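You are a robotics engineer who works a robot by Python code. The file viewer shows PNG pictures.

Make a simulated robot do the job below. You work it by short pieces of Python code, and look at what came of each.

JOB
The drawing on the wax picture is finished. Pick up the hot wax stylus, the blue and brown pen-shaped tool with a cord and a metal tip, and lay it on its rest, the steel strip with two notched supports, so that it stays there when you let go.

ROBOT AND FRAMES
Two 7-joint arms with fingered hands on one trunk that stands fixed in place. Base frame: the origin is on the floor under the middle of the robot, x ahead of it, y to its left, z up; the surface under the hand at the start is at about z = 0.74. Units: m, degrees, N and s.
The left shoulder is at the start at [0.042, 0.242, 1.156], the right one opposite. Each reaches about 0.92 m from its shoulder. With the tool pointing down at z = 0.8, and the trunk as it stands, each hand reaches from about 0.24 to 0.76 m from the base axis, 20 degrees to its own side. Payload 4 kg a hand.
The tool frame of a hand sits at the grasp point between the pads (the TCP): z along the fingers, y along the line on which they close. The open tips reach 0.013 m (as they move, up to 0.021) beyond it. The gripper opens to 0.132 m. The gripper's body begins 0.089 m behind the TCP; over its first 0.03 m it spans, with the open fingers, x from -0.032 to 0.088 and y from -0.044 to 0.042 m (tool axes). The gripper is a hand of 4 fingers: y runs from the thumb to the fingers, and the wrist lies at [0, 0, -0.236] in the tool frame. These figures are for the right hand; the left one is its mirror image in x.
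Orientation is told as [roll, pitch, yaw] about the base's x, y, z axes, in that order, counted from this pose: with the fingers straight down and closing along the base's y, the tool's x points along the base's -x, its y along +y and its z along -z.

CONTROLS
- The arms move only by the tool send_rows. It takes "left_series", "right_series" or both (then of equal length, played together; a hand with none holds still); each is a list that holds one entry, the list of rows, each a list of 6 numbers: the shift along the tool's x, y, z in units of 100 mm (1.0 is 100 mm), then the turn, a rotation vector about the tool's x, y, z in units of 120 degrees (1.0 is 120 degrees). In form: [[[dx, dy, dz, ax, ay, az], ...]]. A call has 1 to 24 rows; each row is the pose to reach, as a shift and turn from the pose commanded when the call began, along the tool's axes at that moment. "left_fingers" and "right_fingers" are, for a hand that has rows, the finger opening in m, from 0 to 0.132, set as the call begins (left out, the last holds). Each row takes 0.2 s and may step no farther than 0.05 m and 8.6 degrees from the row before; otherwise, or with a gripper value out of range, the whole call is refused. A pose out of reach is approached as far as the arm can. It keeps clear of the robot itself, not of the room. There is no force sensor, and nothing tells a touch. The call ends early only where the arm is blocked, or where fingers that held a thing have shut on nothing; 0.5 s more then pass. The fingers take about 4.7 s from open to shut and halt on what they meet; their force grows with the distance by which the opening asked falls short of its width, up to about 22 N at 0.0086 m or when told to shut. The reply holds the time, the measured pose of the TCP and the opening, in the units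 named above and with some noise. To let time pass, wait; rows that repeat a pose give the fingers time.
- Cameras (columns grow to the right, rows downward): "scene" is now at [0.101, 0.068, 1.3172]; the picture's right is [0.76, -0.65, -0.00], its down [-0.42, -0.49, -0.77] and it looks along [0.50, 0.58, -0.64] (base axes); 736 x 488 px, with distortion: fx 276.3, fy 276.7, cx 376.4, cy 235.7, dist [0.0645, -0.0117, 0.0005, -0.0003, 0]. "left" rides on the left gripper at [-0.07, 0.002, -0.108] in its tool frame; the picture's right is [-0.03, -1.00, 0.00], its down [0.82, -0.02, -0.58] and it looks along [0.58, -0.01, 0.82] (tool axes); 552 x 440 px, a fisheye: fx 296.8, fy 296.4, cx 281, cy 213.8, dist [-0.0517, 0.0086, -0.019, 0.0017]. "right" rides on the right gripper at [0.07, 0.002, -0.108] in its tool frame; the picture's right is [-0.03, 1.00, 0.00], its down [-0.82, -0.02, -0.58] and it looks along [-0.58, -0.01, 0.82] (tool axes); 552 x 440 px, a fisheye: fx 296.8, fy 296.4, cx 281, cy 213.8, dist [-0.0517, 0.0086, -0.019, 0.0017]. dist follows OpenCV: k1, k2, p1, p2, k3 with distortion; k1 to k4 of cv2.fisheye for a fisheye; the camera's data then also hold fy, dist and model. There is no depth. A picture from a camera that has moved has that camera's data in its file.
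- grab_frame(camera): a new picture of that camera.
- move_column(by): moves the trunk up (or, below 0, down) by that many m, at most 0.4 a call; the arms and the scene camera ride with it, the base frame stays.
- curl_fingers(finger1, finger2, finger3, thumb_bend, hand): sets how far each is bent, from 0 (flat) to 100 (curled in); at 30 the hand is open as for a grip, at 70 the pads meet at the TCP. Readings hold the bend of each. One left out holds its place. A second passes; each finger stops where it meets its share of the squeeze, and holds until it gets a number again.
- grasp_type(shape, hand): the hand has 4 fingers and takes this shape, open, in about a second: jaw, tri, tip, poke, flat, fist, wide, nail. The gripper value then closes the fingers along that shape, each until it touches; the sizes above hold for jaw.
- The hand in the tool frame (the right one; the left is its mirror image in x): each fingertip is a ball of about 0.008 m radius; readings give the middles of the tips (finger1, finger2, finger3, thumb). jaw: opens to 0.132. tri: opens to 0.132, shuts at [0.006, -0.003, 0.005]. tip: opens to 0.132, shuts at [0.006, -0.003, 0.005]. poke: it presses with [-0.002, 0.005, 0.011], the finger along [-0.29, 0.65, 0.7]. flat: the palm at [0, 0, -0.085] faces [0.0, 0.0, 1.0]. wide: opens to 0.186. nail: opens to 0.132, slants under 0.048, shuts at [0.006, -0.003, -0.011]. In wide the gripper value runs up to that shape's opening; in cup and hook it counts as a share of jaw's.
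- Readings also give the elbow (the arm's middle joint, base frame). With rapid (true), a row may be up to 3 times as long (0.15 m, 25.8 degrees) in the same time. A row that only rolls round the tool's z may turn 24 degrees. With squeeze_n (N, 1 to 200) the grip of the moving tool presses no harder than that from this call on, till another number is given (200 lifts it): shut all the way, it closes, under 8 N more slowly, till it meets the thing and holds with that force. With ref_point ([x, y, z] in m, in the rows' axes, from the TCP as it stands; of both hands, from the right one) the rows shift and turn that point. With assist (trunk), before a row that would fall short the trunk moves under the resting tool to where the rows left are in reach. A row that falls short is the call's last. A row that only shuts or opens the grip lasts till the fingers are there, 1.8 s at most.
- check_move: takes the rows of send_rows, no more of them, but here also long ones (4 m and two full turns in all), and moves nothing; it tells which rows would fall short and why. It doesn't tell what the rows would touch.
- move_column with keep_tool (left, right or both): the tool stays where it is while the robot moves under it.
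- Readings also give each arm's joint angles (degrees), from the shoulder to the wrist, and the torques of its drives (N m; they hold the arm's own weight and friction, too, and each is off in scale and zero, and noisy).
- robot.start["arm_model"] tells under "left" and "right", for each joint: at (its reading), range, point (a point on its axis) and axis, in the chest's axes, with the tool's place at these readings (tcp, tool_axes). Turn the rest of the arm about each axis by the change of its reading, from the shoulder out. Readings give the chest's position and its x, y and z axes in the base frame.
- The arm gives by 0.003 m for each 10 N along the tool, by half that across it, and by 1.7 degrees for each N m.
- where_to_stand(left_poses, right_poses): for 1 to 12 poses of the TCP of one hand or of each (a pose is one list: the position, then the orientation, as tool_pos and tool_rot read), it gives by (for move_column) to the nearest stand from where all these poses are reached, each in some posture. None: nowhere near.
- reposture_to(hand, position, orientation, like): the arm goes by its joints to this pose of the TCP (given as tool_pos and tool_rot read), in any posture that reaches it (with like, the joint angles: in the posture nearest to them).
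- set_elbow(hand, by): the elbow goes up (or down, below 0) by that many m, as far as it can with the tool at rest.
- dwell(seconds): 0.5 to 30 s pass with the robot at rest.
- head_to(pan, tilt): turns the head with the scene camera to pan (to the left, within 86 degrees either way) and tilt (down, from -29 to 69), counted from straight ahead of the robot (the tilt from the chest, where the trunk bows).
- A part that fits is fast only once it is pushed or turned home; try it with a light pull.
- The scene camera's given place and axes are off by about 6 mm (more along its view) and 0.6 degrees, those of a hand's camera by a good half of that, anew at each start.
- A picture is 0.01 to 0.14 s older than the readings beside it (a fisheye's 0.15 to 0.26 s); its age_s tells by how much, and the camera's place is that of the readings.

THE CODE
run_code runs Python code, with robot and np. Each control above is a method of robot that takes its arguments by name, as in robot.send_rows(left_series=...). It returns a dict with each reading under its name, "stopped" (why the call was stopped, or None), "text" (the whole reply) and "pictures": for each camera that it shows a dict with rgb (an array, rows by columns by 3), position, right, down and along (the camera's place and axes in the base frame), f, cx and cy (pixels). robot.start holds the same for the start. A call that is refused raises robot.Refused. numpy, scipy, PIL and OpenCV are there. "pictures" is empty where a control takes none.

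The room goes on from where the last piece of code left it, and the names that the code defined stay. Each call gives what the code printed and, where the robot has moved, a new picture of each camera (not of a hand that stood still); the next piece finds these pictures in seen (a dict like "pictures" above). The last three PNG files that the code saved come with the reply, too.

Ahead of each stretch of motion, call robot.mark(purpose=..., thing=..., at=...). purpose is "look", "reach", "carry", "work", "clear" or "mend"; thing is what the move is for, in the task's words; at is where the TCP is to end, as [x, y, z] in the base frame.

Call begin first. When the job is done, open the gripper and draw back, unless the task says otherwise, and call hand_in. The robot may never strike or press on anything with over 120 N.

Request:
begin()

```text
The code runs in /workdir/runs/start0.
time: 0.0
left_tool_pos: [0.4027, 0.4948, 1.0348]
left_tool_rot: [0.0, 0.0, 0.0]
left_width: 0.1319
left_shape: jaw
left_bend: [30.0, 30.0, 30.0, 30.0]
left_fingertips: [[-0.0179, 0.074, 0.0054], [0.0181, 0.0743, 0.0049], [0.0181, -0.0739, 0.0049], [-0.0182, -0.0748, 0.0047]]
left_joint angles: [60.6, 80.0, -31.3, 106.7, -88.3, 115.3, -65.9]
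left_joint torques: [10.37, 10.84, 6.86, 0.23, -0.01, -0.26, 0.1]
left_elbow: [0.1217, 0.5875, 1.1345]
right_tool_pos: [0.5444, 0.018, 0.9973]
right_tool_rot: [0.0, -0.1, 0.0]
right_width: 0.1318
right_shape: jaw
right_bend: [30.0, 30.0, 30.0, 30.0]
right_fingertips: [[0.0178, 0.0737, 0.0051], [-0.0171, 0.0741, 0.0052], [-0.0181, -0.0743, 0.0052], [0.0178, -0.0734, 0.0051]]
right_joint angles: [86.6, 5.8, -63.6, 77.5, 75.3, -112.6, -23.3]
right_joint torques: [19.82, -0.8, 5.44, 0.91, 0.13, -0.15, -0.07]
right_elbow: [0.3936, -0.2488, 1.1179]
trunk travel left (down, up): [-0.383, 0.373]
chest position: [0.0245, 0.0011, 1.1563]
chest axes: [[0.9962, -0.0002, -0.0868], [0.0002, 1.0, -0.0001], [0.0868, 0.0, 0.9962]]
head pan, tilt: [49.3, 39.8]
at 0 s; pictures: scene, right, left
```

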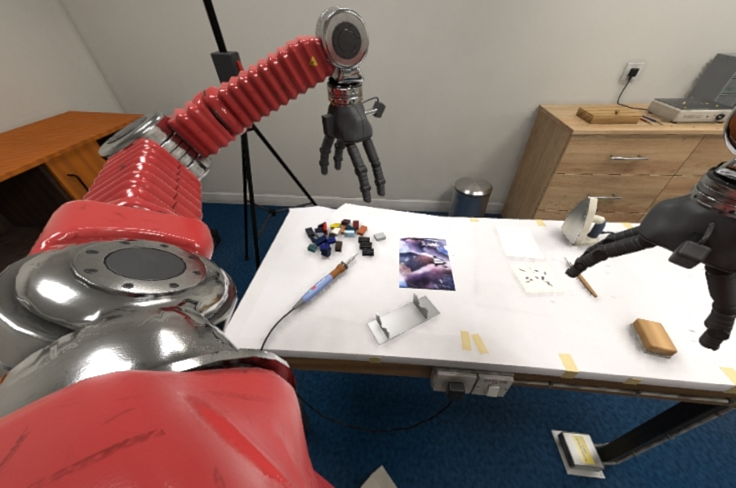

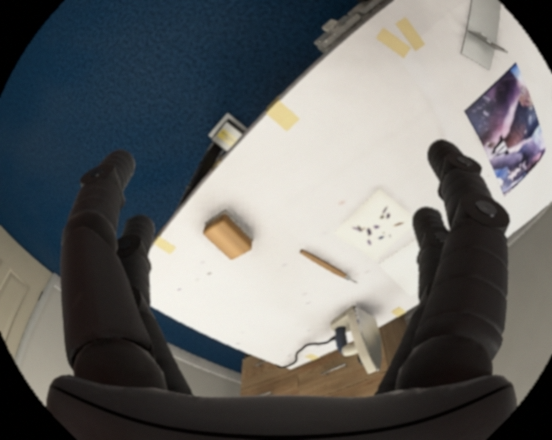

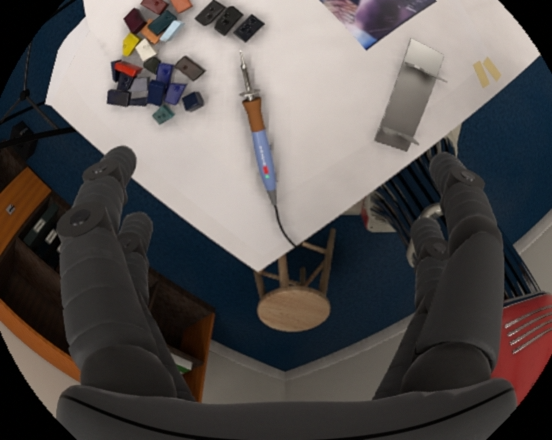

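```python
import cv2, json
from PIL import Image
print(robot.start.keys())
P0=robot.start['pictures']
for k,p in P0.items():
    print(k,{a:(b if a!='rgb' else b.shape) for a,b in p.items()})
print(robot.start['arm_model'])
def crop(p,box,s,name):
    im=Image.fromarray(p['rgb']).crop(box)
    im=im.resize((im.width*s,im.height*s),Image.BICUBIC); im.save(name)
crop(P0['scene'],(250,210,470,370),5,'a.png')
crop(P0['left'],(200,20,470,260),4,'b.png')
crop(P0['right'],(420,0,552,100),7,'c.png')
```

```text
dict_keys(['stopped', 'text', 'time', 'left_tool_pos', 'left_tool_rot', 'left_width', 'left_shape', 'left_bend', 'left_fingertips', 'left_joint angles', 'left_joint torques', 'left_elbow', 'right_tool_pos', 'right_tool_rot', 'right_width', 'right_shape', 'right_bend', 'right_fingertips', 'right_joint angles', 'right_joint torques', 'right_elbow', 'trunk travel left (down, up)', 'chest position', 'chest axes', 'head pan, tilt', 'pictures', 'arm_model'])
scene {'position': array([0.101 , 0.068 , 1.3172]), 'right': array([ 7.582e-01, -6.520e-01, -6.000e-04]), 'down': array([-0.4183, -0.4857, -0.7676]), 'along': array([ 0.5002,  0.5823, -0.6409]), 'f': 276.3, 'cx': 376.4, 'cy': 235.7, 'fy': 276.7, 'dist': array([ 0.0645, -0.0117,  0.0005, -0.0003,  0.    ]), 'model': 'radial', 'age_s': 0.14, 'rgb': (488, 736, 3)}
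right {'position': array([0.4744, 0.0179, 1.1066]), 'right': array([2.520e-02, 9.997e-01, 6.000e-04]), 'down': array([ 0.817 , -0.0209,  0.5763]), 'along': array([ 0.5761, -0.0141, -0.8172]), 'f': 296.8, 'cx': 281.0, 'cy': 213.8, 'fy': 296.4, 'dist': array([-0.0517,  0.0086, -0.019 ,  0.0017]), 'model': 'fisheye', 'age_s': 0.232, 'rgb': (440, 552, 3)}
left {'position': array([0.4749, 0.4979, 1.1431]), 'right': array([ 2.550e-02, -9.997e-01,  6.000e-04]), 'down': array([-0.8147, -0.0204,  0.5796]), 'along': array([-0.5794, -0.0153, -0.815 ]), 'f': 296.8, 'cx': 281.0, 'cy': 213.8, 'fy': 296.4, 'dist': array([-0.0517,  0.0086, -0.019 ,  0.0017]), 'model': 'fisheye', 'age_s': 0.152, 'rgb': (440, 552, 3)}
{'left': {'at': [60.56, 80.05, -31.31, 106.74, -88.32, 115.26, -65.87], 'range': [[-66.0, 170.0], [-23.0, 147.0], [-147.0, 147.0], [2.0, 144.0], [-164.0, 164.0], [-115.0, 115.0], [-172.0, 172.0]], 'point': [[0.0189, 0.1703, 0.0015], [0.0189, 0.2423, 0.0015], [0.0348, 0.3468, -0.0075], [0.0988, 0.5878, -0.0133], [0.1929, 0.5775, 0.0405], [0.3672, 0.4954, 0.1507], [0.372, 0.4954, 0.0959]], 'axis': [[0.0, -1.0, -0.0001], [0.4907, -0.0001, 0.8713], [-0.1506, -0.985, 0.0847], [0.4782, -0.1476, -0.8658], [-0.7852, 0.3698, -0.4967], [0.4073, 0.9126, 0.0356], [-0.0868, -0.0001, 0.9962]], 'slides': [False, False, False, False, False, False, False], 'tcp': [0.3877, 0.4954, -0.0847], 'tool_axes': [[-0.9962, 0.0001, -0.0868], [0.0001, 1.0, 0.0001], [0.0868, 0.0001, -0.9962]]}, 'right': {'at': [86.57, 5.81, -63.61, 77.45, 75.31, -112.64, -23.25], 'range': [[-66.0, 170.0], [-23.0, 147.0], [-147.0, 147.0], [2.0, 144.0], [-164.0, 164.0], [-115.0, 115.0], [-172.0, 172.0]], 'point': [[0.0189, -0.1705, 0.0014], [0.0189, -0.2425, 0.0014], [0.1242, -0.2532, -0.0048], [0.3736, -0.2508, -0.0058],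 [0.4372, -0.1712, 0.0329], [0.5104, 0.017, 0.125], [0.5151, 0.017, 0.0702]], 'axis': [[0.0, -1.0, -0.0001], [-0.059, 0.0001, -0.9983], [0.9931, -0.1012, -0.0587], [0.0079, -0.4422, 0.8969], [0.3297, 0.8479, 0.4152], [0.9152, -0.395, 0.08], [0.0871, 0.0, -0.9962]], 'slides': [False, False, False, False, False, False, False], 'tcp': [0.5309, 0.017, -0.1104], 'tool_axes': [[-0.9962, 0.0002, -0.0871], [0.0002, 1.0, 0.0], [0.0871, 0.0, -0.9962]]}}
at 0 s; pictures: a.png, b.png, c.png
```

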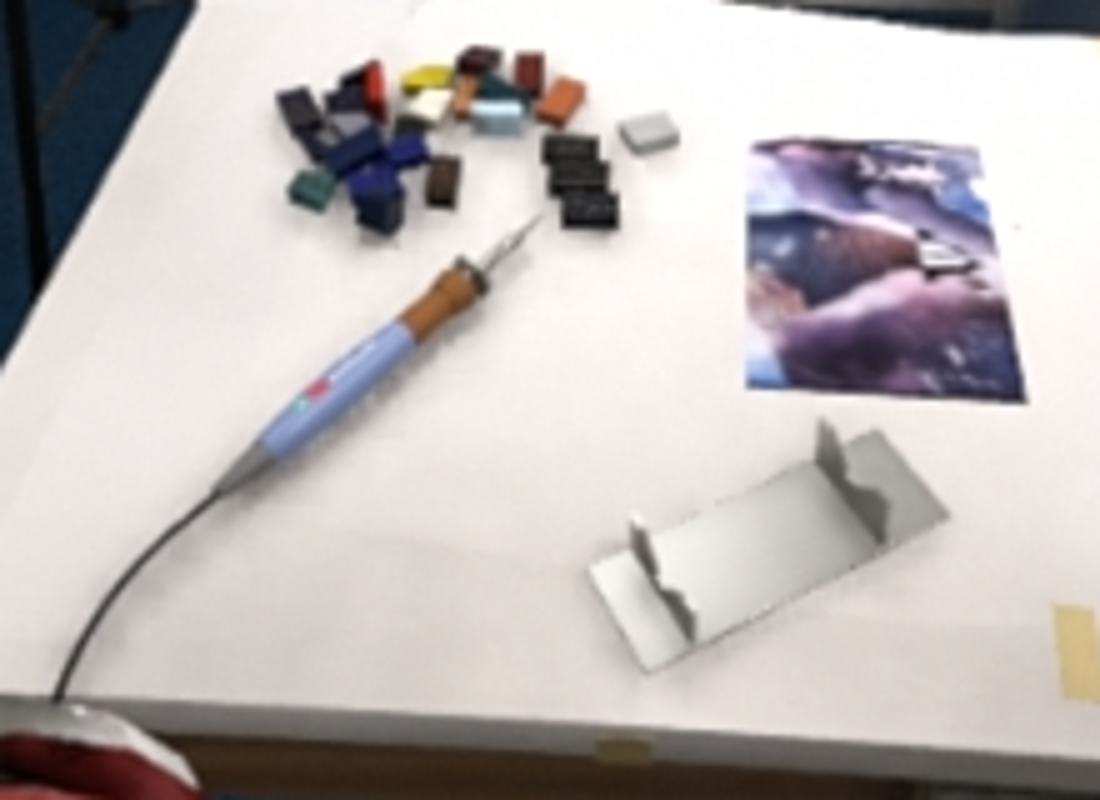

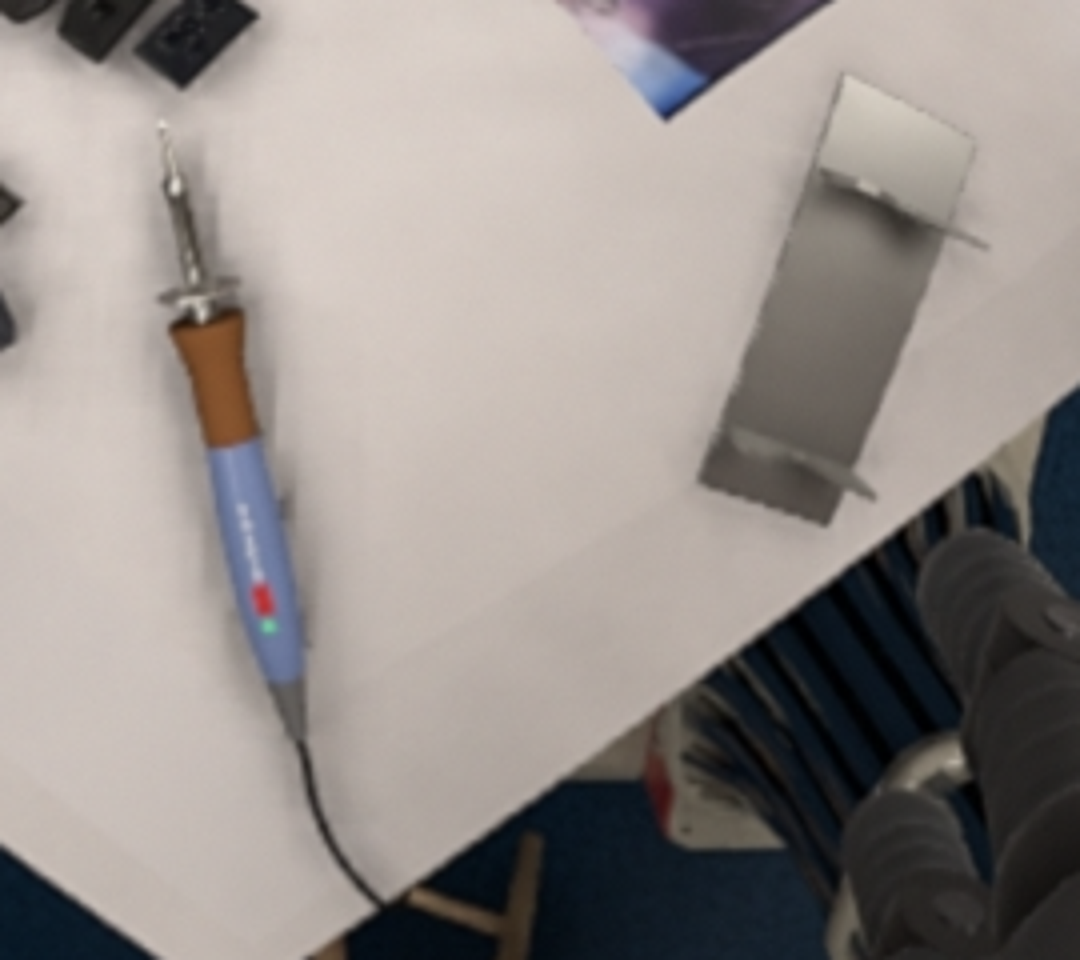

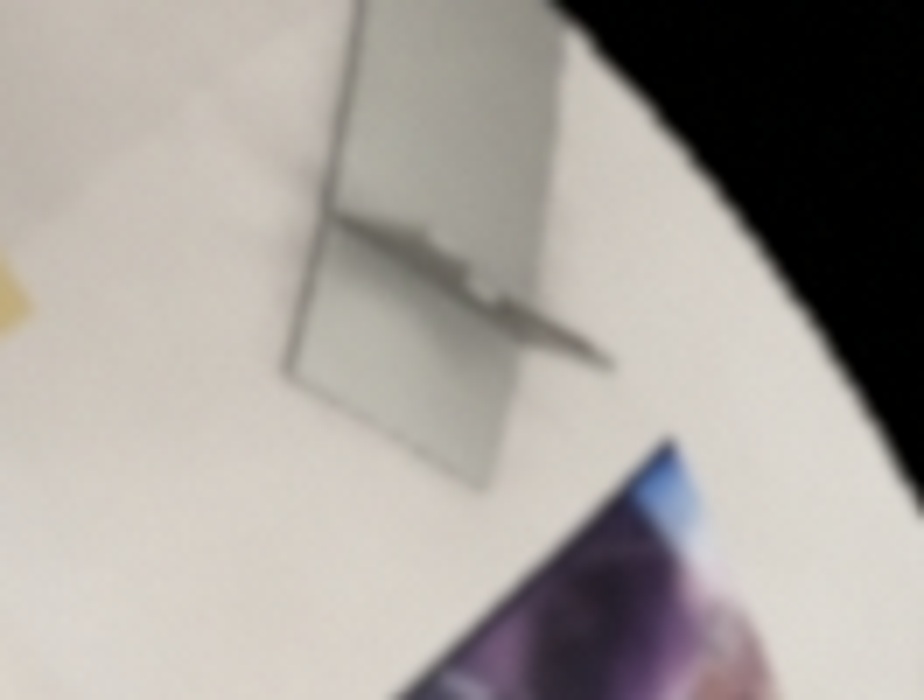

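```python
from scipy.spatial.transform import Rotation as Ro
def Kof(p): return np.array([[p['f'],0,p['cx']],[0,p['fy'],p['cy']],[0,0,1.]])
def Rof(p): return np.array([p['right'],p['down'],p['along']]).T
def ray(p,uv):
    uv=np.array(uv,float).reshape(-1,1,2)
    if p['model']=='fisheye': n=cv2.fisheye.undistortPoints(uv,Kof(p),np.array(p['dist']).reshape(4,1))
    else: n=cv2.undistortPoints(uv,Kof(p),np.array(p['dist']))
    d=Rof(p)@np.array([n[0,0,0],n[0,0,1],1]); return np.array(p['position']),d/np.linalg.norm(d)
def proj(p,X):
    X=np.array(X,float).reshape(-1,3); c=(X-p['position'])@Rof(p)
    if p['model']=='fisheye': uv,_=cv2.fisheye.projectPoints(c.reshape(-1,1,3),np.zeros(3),np.zeros(3),Kof(p),np.array(p['dist']).reshape(4,1))
    else: uv,_=cv2.projectPoints(c.reshape(-1,1,3),np.zeros(3),np.zeros(3),Kof(p),np.array(p['dist']))
    return uv.reshape(-1,2)
def onz(p,uv,z):
    o,d=ray(p,uv); return o+d*(z-o[2])/d[2]
def tri(obs):
    A=np.zeros((3,3));b=np.zeros(3);rs=[]
    for p,uv in obs:
        o,d=ray(p,uv);M=np.eye(3)-np.outer(d,d);A+=M;b+=M@o;rs.append((o,M))
    X=np.linalg.solve(A,b); return X,[round(float(np.linalg.norm(M@(X-o))*1000),1) for o,M in rs]
def un(xy,box,s): return (box[0]+(xy[0]+.5)/s-.5, box[1]+(xy[1]+.5)/s-.5)
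S=lambda x,y:(P0['scene'],un((x,y),(250,210),5))
L=lambda x,y:(P0['left'],un((x,y),(200,20),4))
Rr=lambda x,y:(P0['right'],un((x,y),(420,0),7))
np.set_printoptions(precision=4,suppress=True)
pts={'tip':[S(543,213),L(162,122)],'brown/blue':[S(405,332),L(234,443)],'red':[S(319,388),L(263,600)],'green':[S(302,405),L(268,627)],'blueend':[S(266,450),L(288,683)],'cord':[S(218,493),L(301,741)],
'pic':[S(746,388),L(666,121),Rr(671,436)],
'r_farL':[S(877,428),L(843,72),Rr(485,492)],'r_farR':[S(950,516),L(976,138),Rr(287,374)],'r_nearL':[S(587,568),L(698,482)],'r_nearR':[S(648,672),L(829,526)],
'farsupR_base':[S(885,544),L(946,230),Rr(330,213)],'farsupL_top':[S(822,418),Rr(612,366)],'nearR_top':[S(688,605),L(876,498)]}
for k,v in pts.items(): print(k,*tri(v), [onz(p,uv,0.74) for p,uv in v])
def avg(cam,n=8):
    fs=[robot.grab_frame(camera=cam)['pictures'][cam] for i in range(n)]
    p=dict(fs[-1]); p['rgb']=np.mean([f['rgb'].astype(float) for f in fs],0).round().astype(np.uint8)
    for k in ['position','right','down','along']: p[k]=np.mean([f[k] for f in fs],0)
    return p
A0={c:avg(c,6) for c in ['scene','left','right']}
for k,p in A0.items(): print(k,p['position'],p['along'])
crop(A0['scene'],(360,285,446,350),12,'a.png')
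crop(A0['left'],(365,30,460,160),8,'b.png')
```

```text
tip [0.4504 0.5513 0.7572] [3.8, 3.8] [array([0.4586, 0.5693, 0.74  ]), array([0.4522, 0.551 , 0.74  ])]
brown/blue [0.3371 0.5276 0.7558] [2.9, 2.9] [array([0.3421, 0.5434, 0.74  ]), array([0.3338, 0.5267, 0.74  ])]
red [0.2799 0.5173 0.7642] [3.1, 3.1] [array([0.286 , 0.5401, 0.74  ]), array([0.2702, 0.5162, 0.74  ])]
green [0.2683 0.5153 0.7623] [2.7, 2.7] [array([0.2735, 0.536 , 0.74  ]), array([0.2585, 0.5143, 0.74  ])]
blueend [0.242  0.5073 0.7571] [2.0, 2.0] [array([0.2453, 0.5228, 0.74  ]), array([0.2335, 0.5063, 0.74  ])]
cord [0.2133 0.5022 0.754 ] [2.2, 2.2] [array([0.2149, 0.5152, 0.74  ]), array([0.206 , 0.5008, 0.74  ])]
pic [0.4557 0.3856 0.7443] [3.7, 7.2, 5.9] [array([0.4575, 0.3918, 0.74  ]), array([0.4626, 0.3826, 0.74  ]), array([0.4499, 0.3871, 0.74  ])]
r_farL [0.4872 0.3224 0.7455] [4.0, 6.8, 6.2] [array([0.4905, 0.3291, 0.74  ]), array([0.494, 0.318, 0.74 ]), array([0.4818, 0.3232, 0.74  ])]
r_farR [0.4749 0.2647 0.7455] [4.5, 7.3, 6.6] [array([0.4776, 0.2711, 0.74  ]), array([0.482 , 0.2592, 0.74  ]), array([0.4691, 0.2645, 0.74  ])]
r_nearL [0.3263 0.3586 0.7451] [3.6, 3.6] [array([0.3256, 0.3637, 0.74  ]), array([0.3272, 0.3545, 0.74  ])]
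r_nearR [0.314  0.3014 0.7465] [3.6, 3.6] [array([0.3137, 0.3064, 0.74  ]), array([0.3142, 0.2959, 0.74  ])]
farsupR_base [0.4364 0.2734 0.7481] [4.5, 6.3, 6.9] [array([0.4418, 0.2811, 0.74  ]), array([0.442 , 0.2676, 0.74  ]), array([0.4297, 0.2748, 0.74  ])]
farsupL_top [0.4442 0.3283 0.7818] [3.1, 3.1] [array([0.4737, 0.3519, 0.74  ]), array([0.439 , 0.3639, 0.74  ])]
nearR_top [0.3375 0.3002 0.7756] [5.0, 5.0] [array([0.3488, 0.3186, 0.74  ]), array([0.3284, 0.2774, 0.74  ])]
scene [0.101  0.068  1.3172] [ 0.5002  0.5823 -0.6409]
left [0.4749 0.4979 1.1431] [-0.5794 -0.0153 -0.815 ]
right [0.4744 0.0179 1.1066] [ 0.5761 -0.0141 -0.8172]
at 0 s; pictures: a.png, b.png
```

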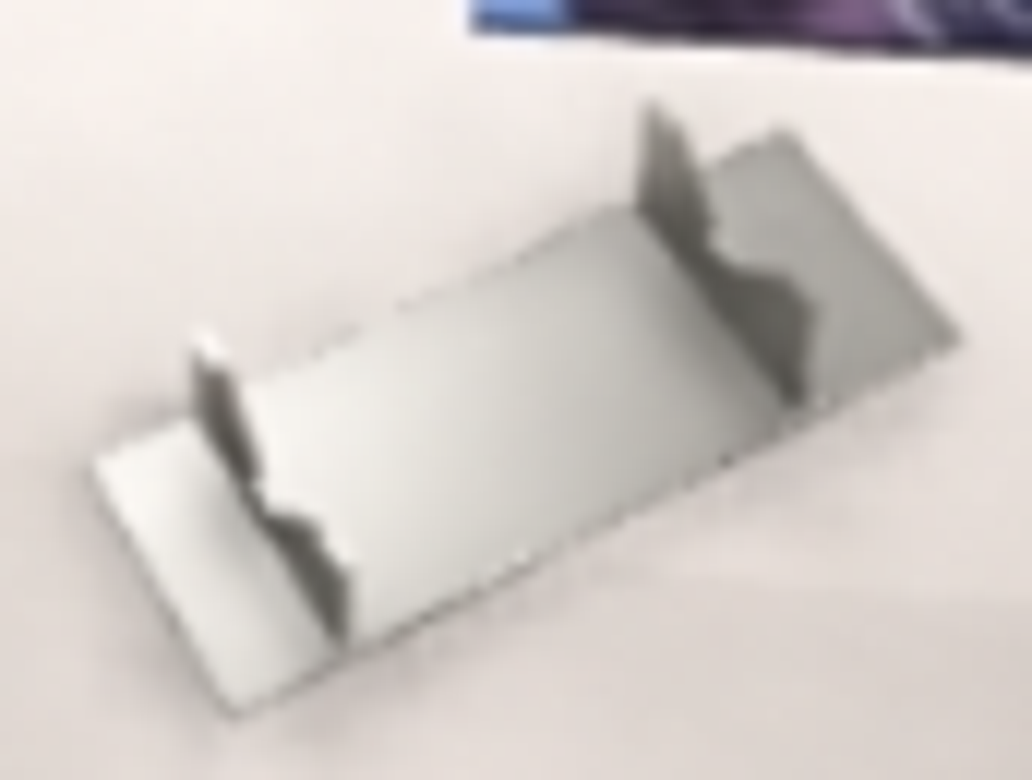

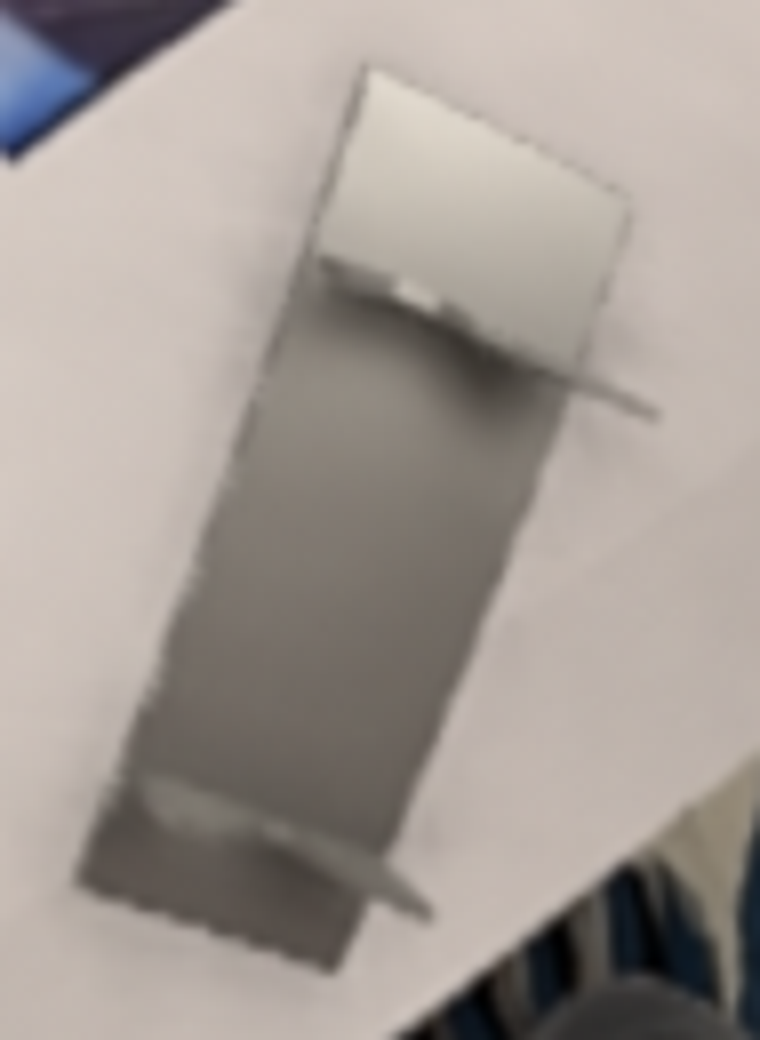

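```python
def plane_view(p,o,u,v,ur,vr,res,grid=0.01):
    o,u,v=map(np.array,(o,u,v))
    us=np.arange(ur[0],ur[1],res); vs=np.arange(vr[1],vr[0],-res)
    U,V=np.meshgrid(us,vs); X=o+U[...,None]*u+V[...,None]*v
    uv=proj(p,X.reshape(-1,3)).reshape(*U.shape,2).astype(np.float32)
    im=cv2.remap(p['rgb'],uv[...,0],uv[...,1],cv2.INTER_CUBIC)
    ov=im.copy()
    if grid:
        for g in np.arange(np.ceil(ur[0]/grid),ur[1]/grid):
            x=int(round((g*grid-ur[0])/res)); cv2.line(ov,(x,0),(x,im.shape[0]),(255,0,0) if g==0 else (0,200,0),1)
        for g in np.arange(np.ceil(vr[0]/grid),vr[1]/grid):
            y=int(round((vr[1]-g*grid)/res)); cv2.line(ov,(0,y),(im.shape[1],y),(255,0,0) if g==0 else (0,200,0),1)
        im=cv2.addWeighted(im,.7,ov,.3,0)
        for g in np.arange(np.ceil(ur[0]/grid),ur[1]/grid):
            x=int(round((g*grid-ur[0])/res)); cv2.putText(im,'%d'%round(g*grid*1000),(x+1,10),0,.35,(255,0,0),1)
        for g in np.arange(np.ceil(vr[0]/grid),vr[1]/grid):
            y=int(round((vr[1]-g*grid)/res)); cv2.putText(im,'%d'%round(g*grid*1000),(1,y-1),0,.35,(255,0,0),1)
    return im
def sv(im,n): Image.fromarray(im).save(n)
def dirs(yaw):
    a=np.radians(yaw); return np.array([np.cos(a),np.sin(a),0]),np.array([-np.sin(a),np.cos(a),0])
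Z=np.array([0,0,1.])
for k in ['tip','brown/blue','blueend','cord']: print(k,onz(*pts[k][1],0.754))
u,v=dirs(11.7)
sv(plane_view(A0['left'],[0.3387,0.5257,0.754],u,v,(-.16,.14),(-.07,.07),0.00025),'a.png')
sv(plane_view(A0['left'],[0,0,0.742],[1,0,0],[0,1,0],(0.08,.56),(0.18,.68),0.0005,0.02),'b.png')
for k in ['r_farL','r_farR','r_nearL','r_nearR']: print(k,[onz(*o,0.743) for o in pts[k]])
S2=lambda x,y:un((x,y),(360,285),12)
ims=[]
for a,b in [((640,208),(803,412)),((192,417),(345,648))]:
    a=onz(A0['scene'],S2(*a),0.743);b=onz(A0['scene'],S2(*b),0.743);print(a,b,np.linalg.norm(a-b))
    d=(b-a)/np.linalg.norm(b-a)
    ims.append(plane_view(A0['scene'],(a+b)/2,d,Z,(-.045,.045),(-.01,.05),0.00015))
sv(np.hstack(ims),'c.png')
```

```text
tip [0.453  0.5492 0.754 ]
brown/blue [0.3387 0.5257 0.754 ]
blueend [0.2419 0.506  0.754 ]
cord [0.2153 0.5007 0.754 ]
r_farL [array([0.4885, 0.3278, 0.743 ]), array([0.4939, 0.3194, 0.743 ]), array([0.4817, 0.3207, 0.743 ])]
r_farR [array([0.4757, 0.27  , 0.743 ]), array([0.482, 0.261, 0.743]), array([0.4691, 0.2625, 0.743 ])]
r_nearL [array([0.3244, 0.3621, 0.743 ]), array([0.3283, 0.3556, 0.743 ])]
r_nearR [array([0.3126, 0.3051, 0.743 ]), array([0.3153, 0.2974, 0.743 ])]
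[0.4498 0.3336 0.743 ] [0.4388 0.2794 0.743 ] 0.055365555279366895
[0.3463 0.3569 0.743 ] [0.3363 0.3015 0.743 ] 0.05633648528629276
at 0 s; pictures: a.png, b.png, c.png
```

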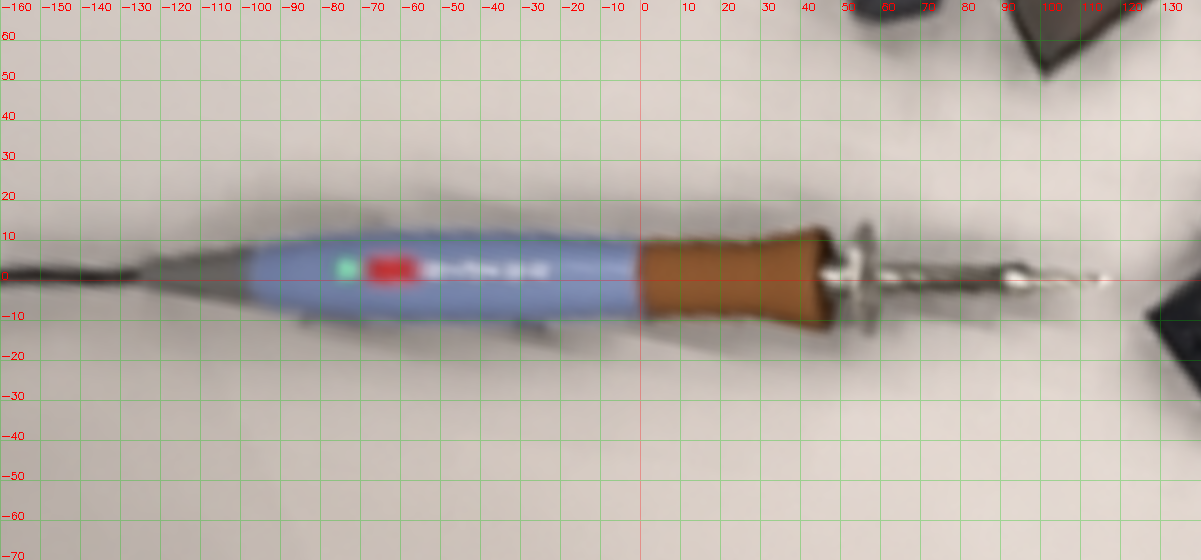

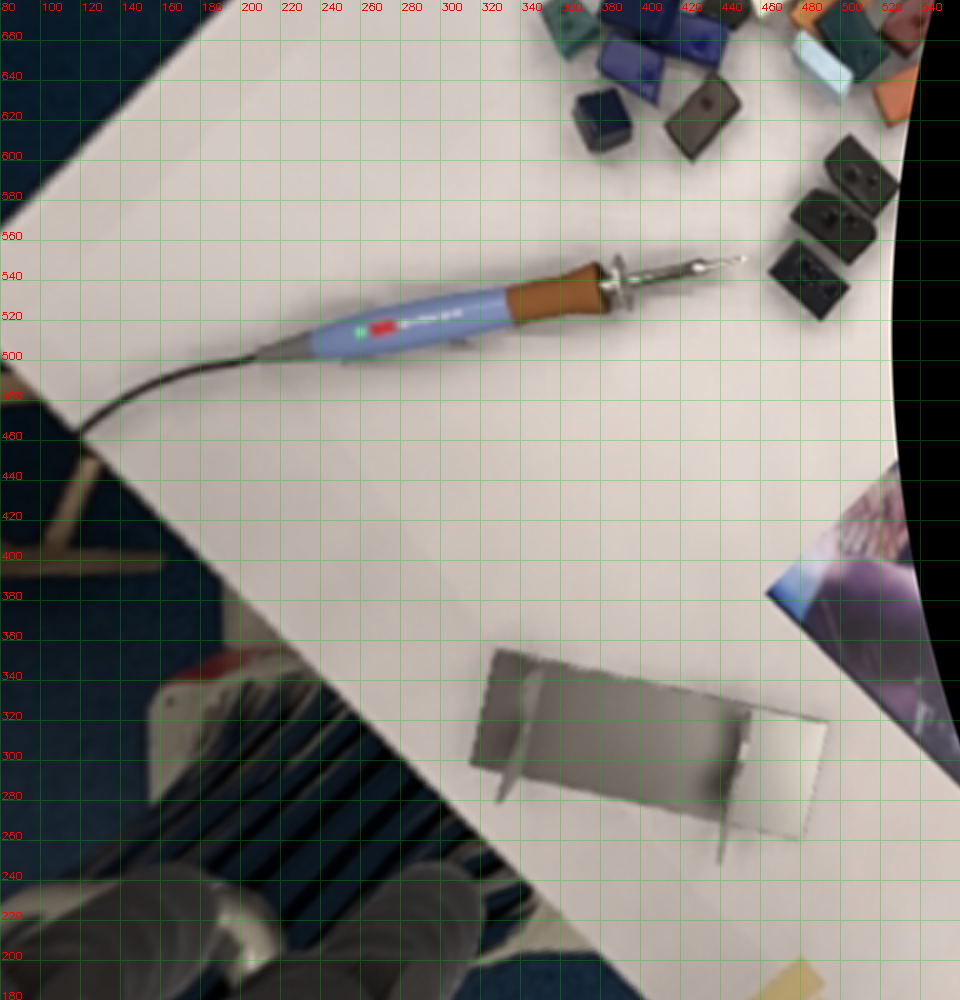

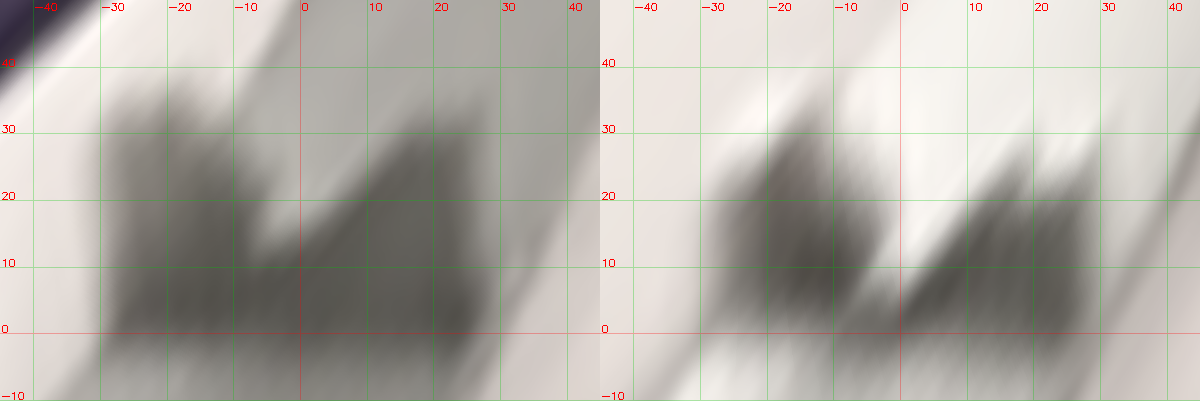

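```python
R0=np.diag([-1.,1,-1])
def Rt(rpy): return Ro.from_euler('xyz',rpy,degrees=True).as_matrix()@R0
def meas(n=6):
    rs=[robot.grab_frame(camera='left') for i in range(n)]
    out={k:np.mean([r[k] for r in rs],0) for k in rs[0] if k.startswith('left_') and k!='left_shape'}
    return out,rs
m,rs=meas()
print(rs[0]['text']); print(m)
print([r['pictures']['left']['position'] for r in rs])
cmd={'p':np.array(robot.start['left_tool_pos']),'R':Rt([0,0,0])}
def rows_of(poses):
    out=[]
    for p,R in poses:
        out.append(list(map(float,np.r_[cmd['R'].T@(p-cmd['p'])/0.1, np.degrees(Ro.from_matrix(cmd['R'].T@R).as_rotvec())/120])))
    return [out]
u,v=dirs(11.5)
g=np.array([0.3387,0.5263,0])-0.018*u
ur,vr=dirs(-12.3)
pl=np.array([0.445,0.302,0])-0.045*ur
print(g,pl)
ps=[(g+Z*.83,Rt([0,0,11.5])),(g+Z*.76,Rt([0,0,11.5])),(g+Z*.83,Rt([0,0,11.5])),(pl+Z*.83,Rt([0,-3,-12.3])),(pl+Z*.775,Rt([0,-3,-12.3])),(pl+Z*.92,Rt([0,0,-12.3]))]
print(robot.check_move(left_series=rows_of(ps))['text'])
crop(A0['scene'],(230,300,530,480),4,'a.png')
```

```text
taken
{}
[array([0.4749, 0.4979, 1.1431]), array([0.4749, 0.4979, 1.1431]), array([0.4749, 0.4979, 1.1431]), array([0.4749, 0.4979, 1.1431]), array([0.4749, 0.4979, 1.1431]), array([0.4749, 0.4979, 1.1431])]
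[0.3211 0.5227 0.    ] [0.401  0.3116 0.    ]
every row is in reach
left fingertips at the last pose, as now bent (base frame): [[0.434, 0.381, 0.917], [0.399, 0.388, 0.917], [0.367, 0.244, 0.917], [0.402, 0.236, 0.917]]
at 0 s; pictures: scene, a.png
```

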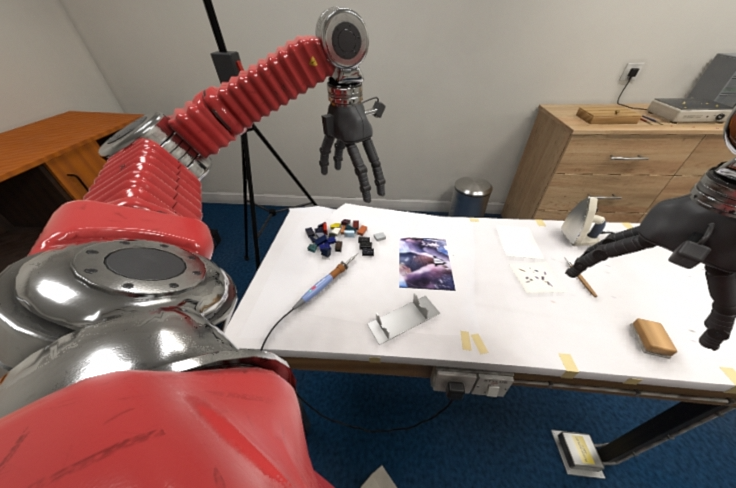

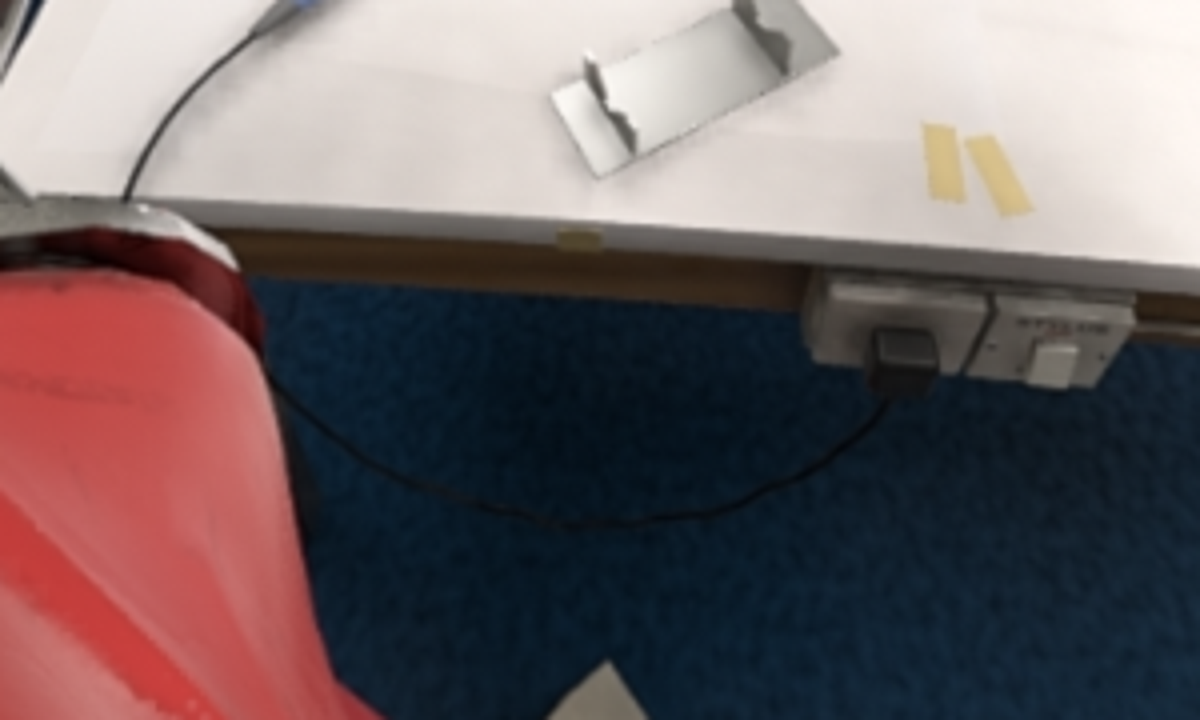

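```python
def ease(t): return t*t*(3-2*t)
def slerp(Ra,Rb,t): return Ra@Ro.from_rotvec(Ro.from_matrix(Ra.T@Rb).as_rotvec()*t).as_matrix()
def line(p,R,n): return [(cmd['p']+(p-cmd['p'])*ease((i+1)/n),slerp(cmd['R'],R,ease((i+1)/n))) for i in range(n)]
def send(poses,**kw):
    r=robot.send_rows(left_series=rows_of(poses),**kw)
    cmd['p'],cmd['R']=np.array(poses[-1][0]),poses[-1][1]
    print('stopped',r['stopped'],'cmd',cmd['p'])
    print('\n'.join(l for l in r['text'].split('\n') if not l.startswith('right')))
    return r
robot.mark(purpose='reach',thing='hot wax stylus',at=[float(g[0]),float(g[1]),0.76])
r1=send(line(g+Z*.82,Rt([0,0,11.5]),14),left_fingers=0.044)
A1={c:avg(c,6) for c in ['scene','left']}
print(A1['left']['position'],A1['left']['along'])
crop(A1['left'],(0,0,552,440),2,'a.png')
```

```text
stopped None cmd [0.3211 0.5227 0.82  ]
time: 3.8
left_tool_pos: [0.3205, 0.5233, 0.8213]
left_tool_rot: [0.1, 0.2, 11.4]
left_width: 0.0444
left_shape: jaw
left_bend: [57.0, 57.0, 57.0, 56.0]
left_fingertips: [[-0.018, 0.0298, 0.0052], [0.0183, 0.0292, 0.0052], [0.0177, -0.0299, 0.0058], [-0.0182, -0.0303, 0.0047]]
left_joint angles: [36.6, 101.1, -56.0, 117.4, -92.4, 64.7, -58.4]
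left_joint torques: [6.2, 17.55, 6.34, 0.04, 0.12, -0.3, 0.11]
left_elbow: [0.0351, 0.5953, 1.2042]
left joints allow a turn about the tool's z of: [110.0, -230.0]
trunk travel left (down, up): [-0.383, 0.373]
chest position: [0.0244, 0.001, 1.1563]
chest axes: [[0.9962, -0.0002, -0.0867], [0.0002, 1.0, 0.0], [0.0867, 0.0, 0.9962]]
head pan, tilt: [49.3, 39.8]
[0.39   0.5375 0.9275] [-0.5667 -0.1305 -0.8135]
at 4 s; pictures: scene, left, a.png
```

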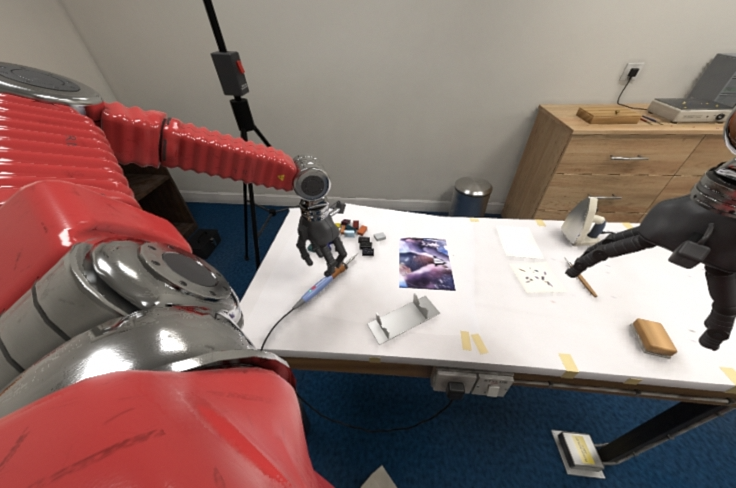

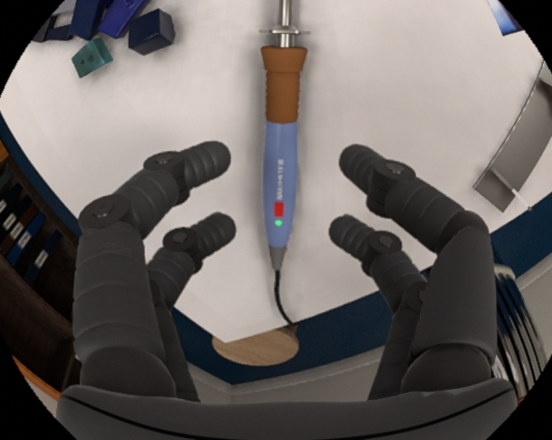

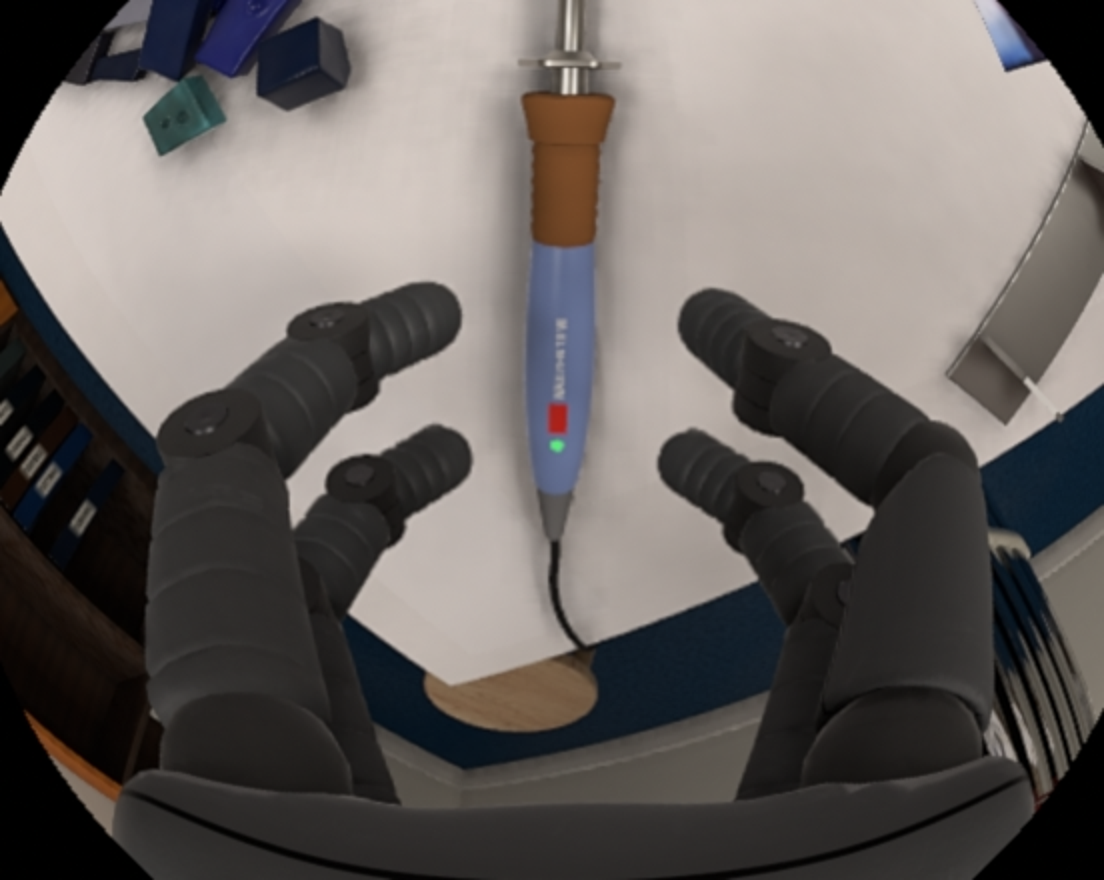

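```python
L1=lambda x,y:(A1['left'],un((x,y),(0,0),2))
pp={'green':[L(268,627),L1(557,446)],'red':[L(263,600),L1(558,418)],'cord':[L(301,741),L1(554,540)],'pic':[L(666,121),L1(1006,71)],'nearL':[L(698,482),L1(947,376)],'nearR':[L(829,526),L1(1005,424)],'nearRtop':[L(876,498),L1(1060,418)],'collar':[L(200,294),L1(570,63)]}
for k,o in pp.items(): print(k,*tri(o))
def overlay(p,X,box,s,name,rad=None):
    im=np.array(Image.fromarray(p['rgb']).crop(box).resize(((box[2]-box[0])*s,(box[3]-box[1])*s),Image.BICUBIC))
    for x in X:
        uv=proj(p,x)[0]; c=(int(round((uv[0]-box[0]+.5)*s-.5)),int(round((uv[1]-box[1]+.5)*s-.5)))
        cv2.circle(im,c,2,(255,0,0),-1)
        if rad: cv2.circle(im,c,int(rad/np.linalg.norm(x-p['position'])*p['f']*s),(0,255,0),1)
    sv(im,name)
def tips(r): return np.array(r['left_tool_pos'])+np.array(r['left_fingertips'])@Rt(r['left_tool_rot']).T
overlay(A1['left'],tips(r1),(170,100,400,280),5,'a.png',0.008)
overlay(A1['scene'],tips(r1),(280,220,380,320),9,'b.png',0.008)
sv(plane_view(A1['left'],g+Z*.753,u,v,(-.13,.10),(-.04,.04),0.0002),'c.png')
for r,p in [(robot.start,A0['left']),(r1,A1['left'])]:
    R=Rt(r['left_tool_rot']); print(R.T@(p['position']-r['left_tool_pos']),(R.T@Rof(p)).T)
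```

```text
green [0.2775 0.5131 0.7759] [0.4, 0.4]
red [0.2872 0.5149 0.7743] [0.5, 0.5]
cord [0.2197 0.5012 0.7613] [0.7, 0.7]
pic [0.4618 0.3826 0.7426] [1.1, 1.1]
nearL [0.3278 0.3562 0.7455] [1.3, 1.3]
nearR [0.3147 0.2977 0.744 ] [1.0, 1.0]
nearRtop [0.3388 0.2944 0.7715] [1.0, 1.0]
collar [0.3921 0.5365 0.7528] [0.7, 0.7]
[-0.0722  0.0031 -0.1083] [[-0.0255 -0.9997 -0.0006]
 [ 0.8147 -0.0204 -0.5796]
 [ 0.5794 -0.0153  0.815 ]]
[-0.0706  0.0004 -0.1064] [[-0.0282 -0.9996 -0.0012]
 [ 0.8152 -0.0223 -0.5788]
 [ 0.5785 -0.0173  0.8155]]
at 4 s; pictures: a.png, b.png, c.png
```

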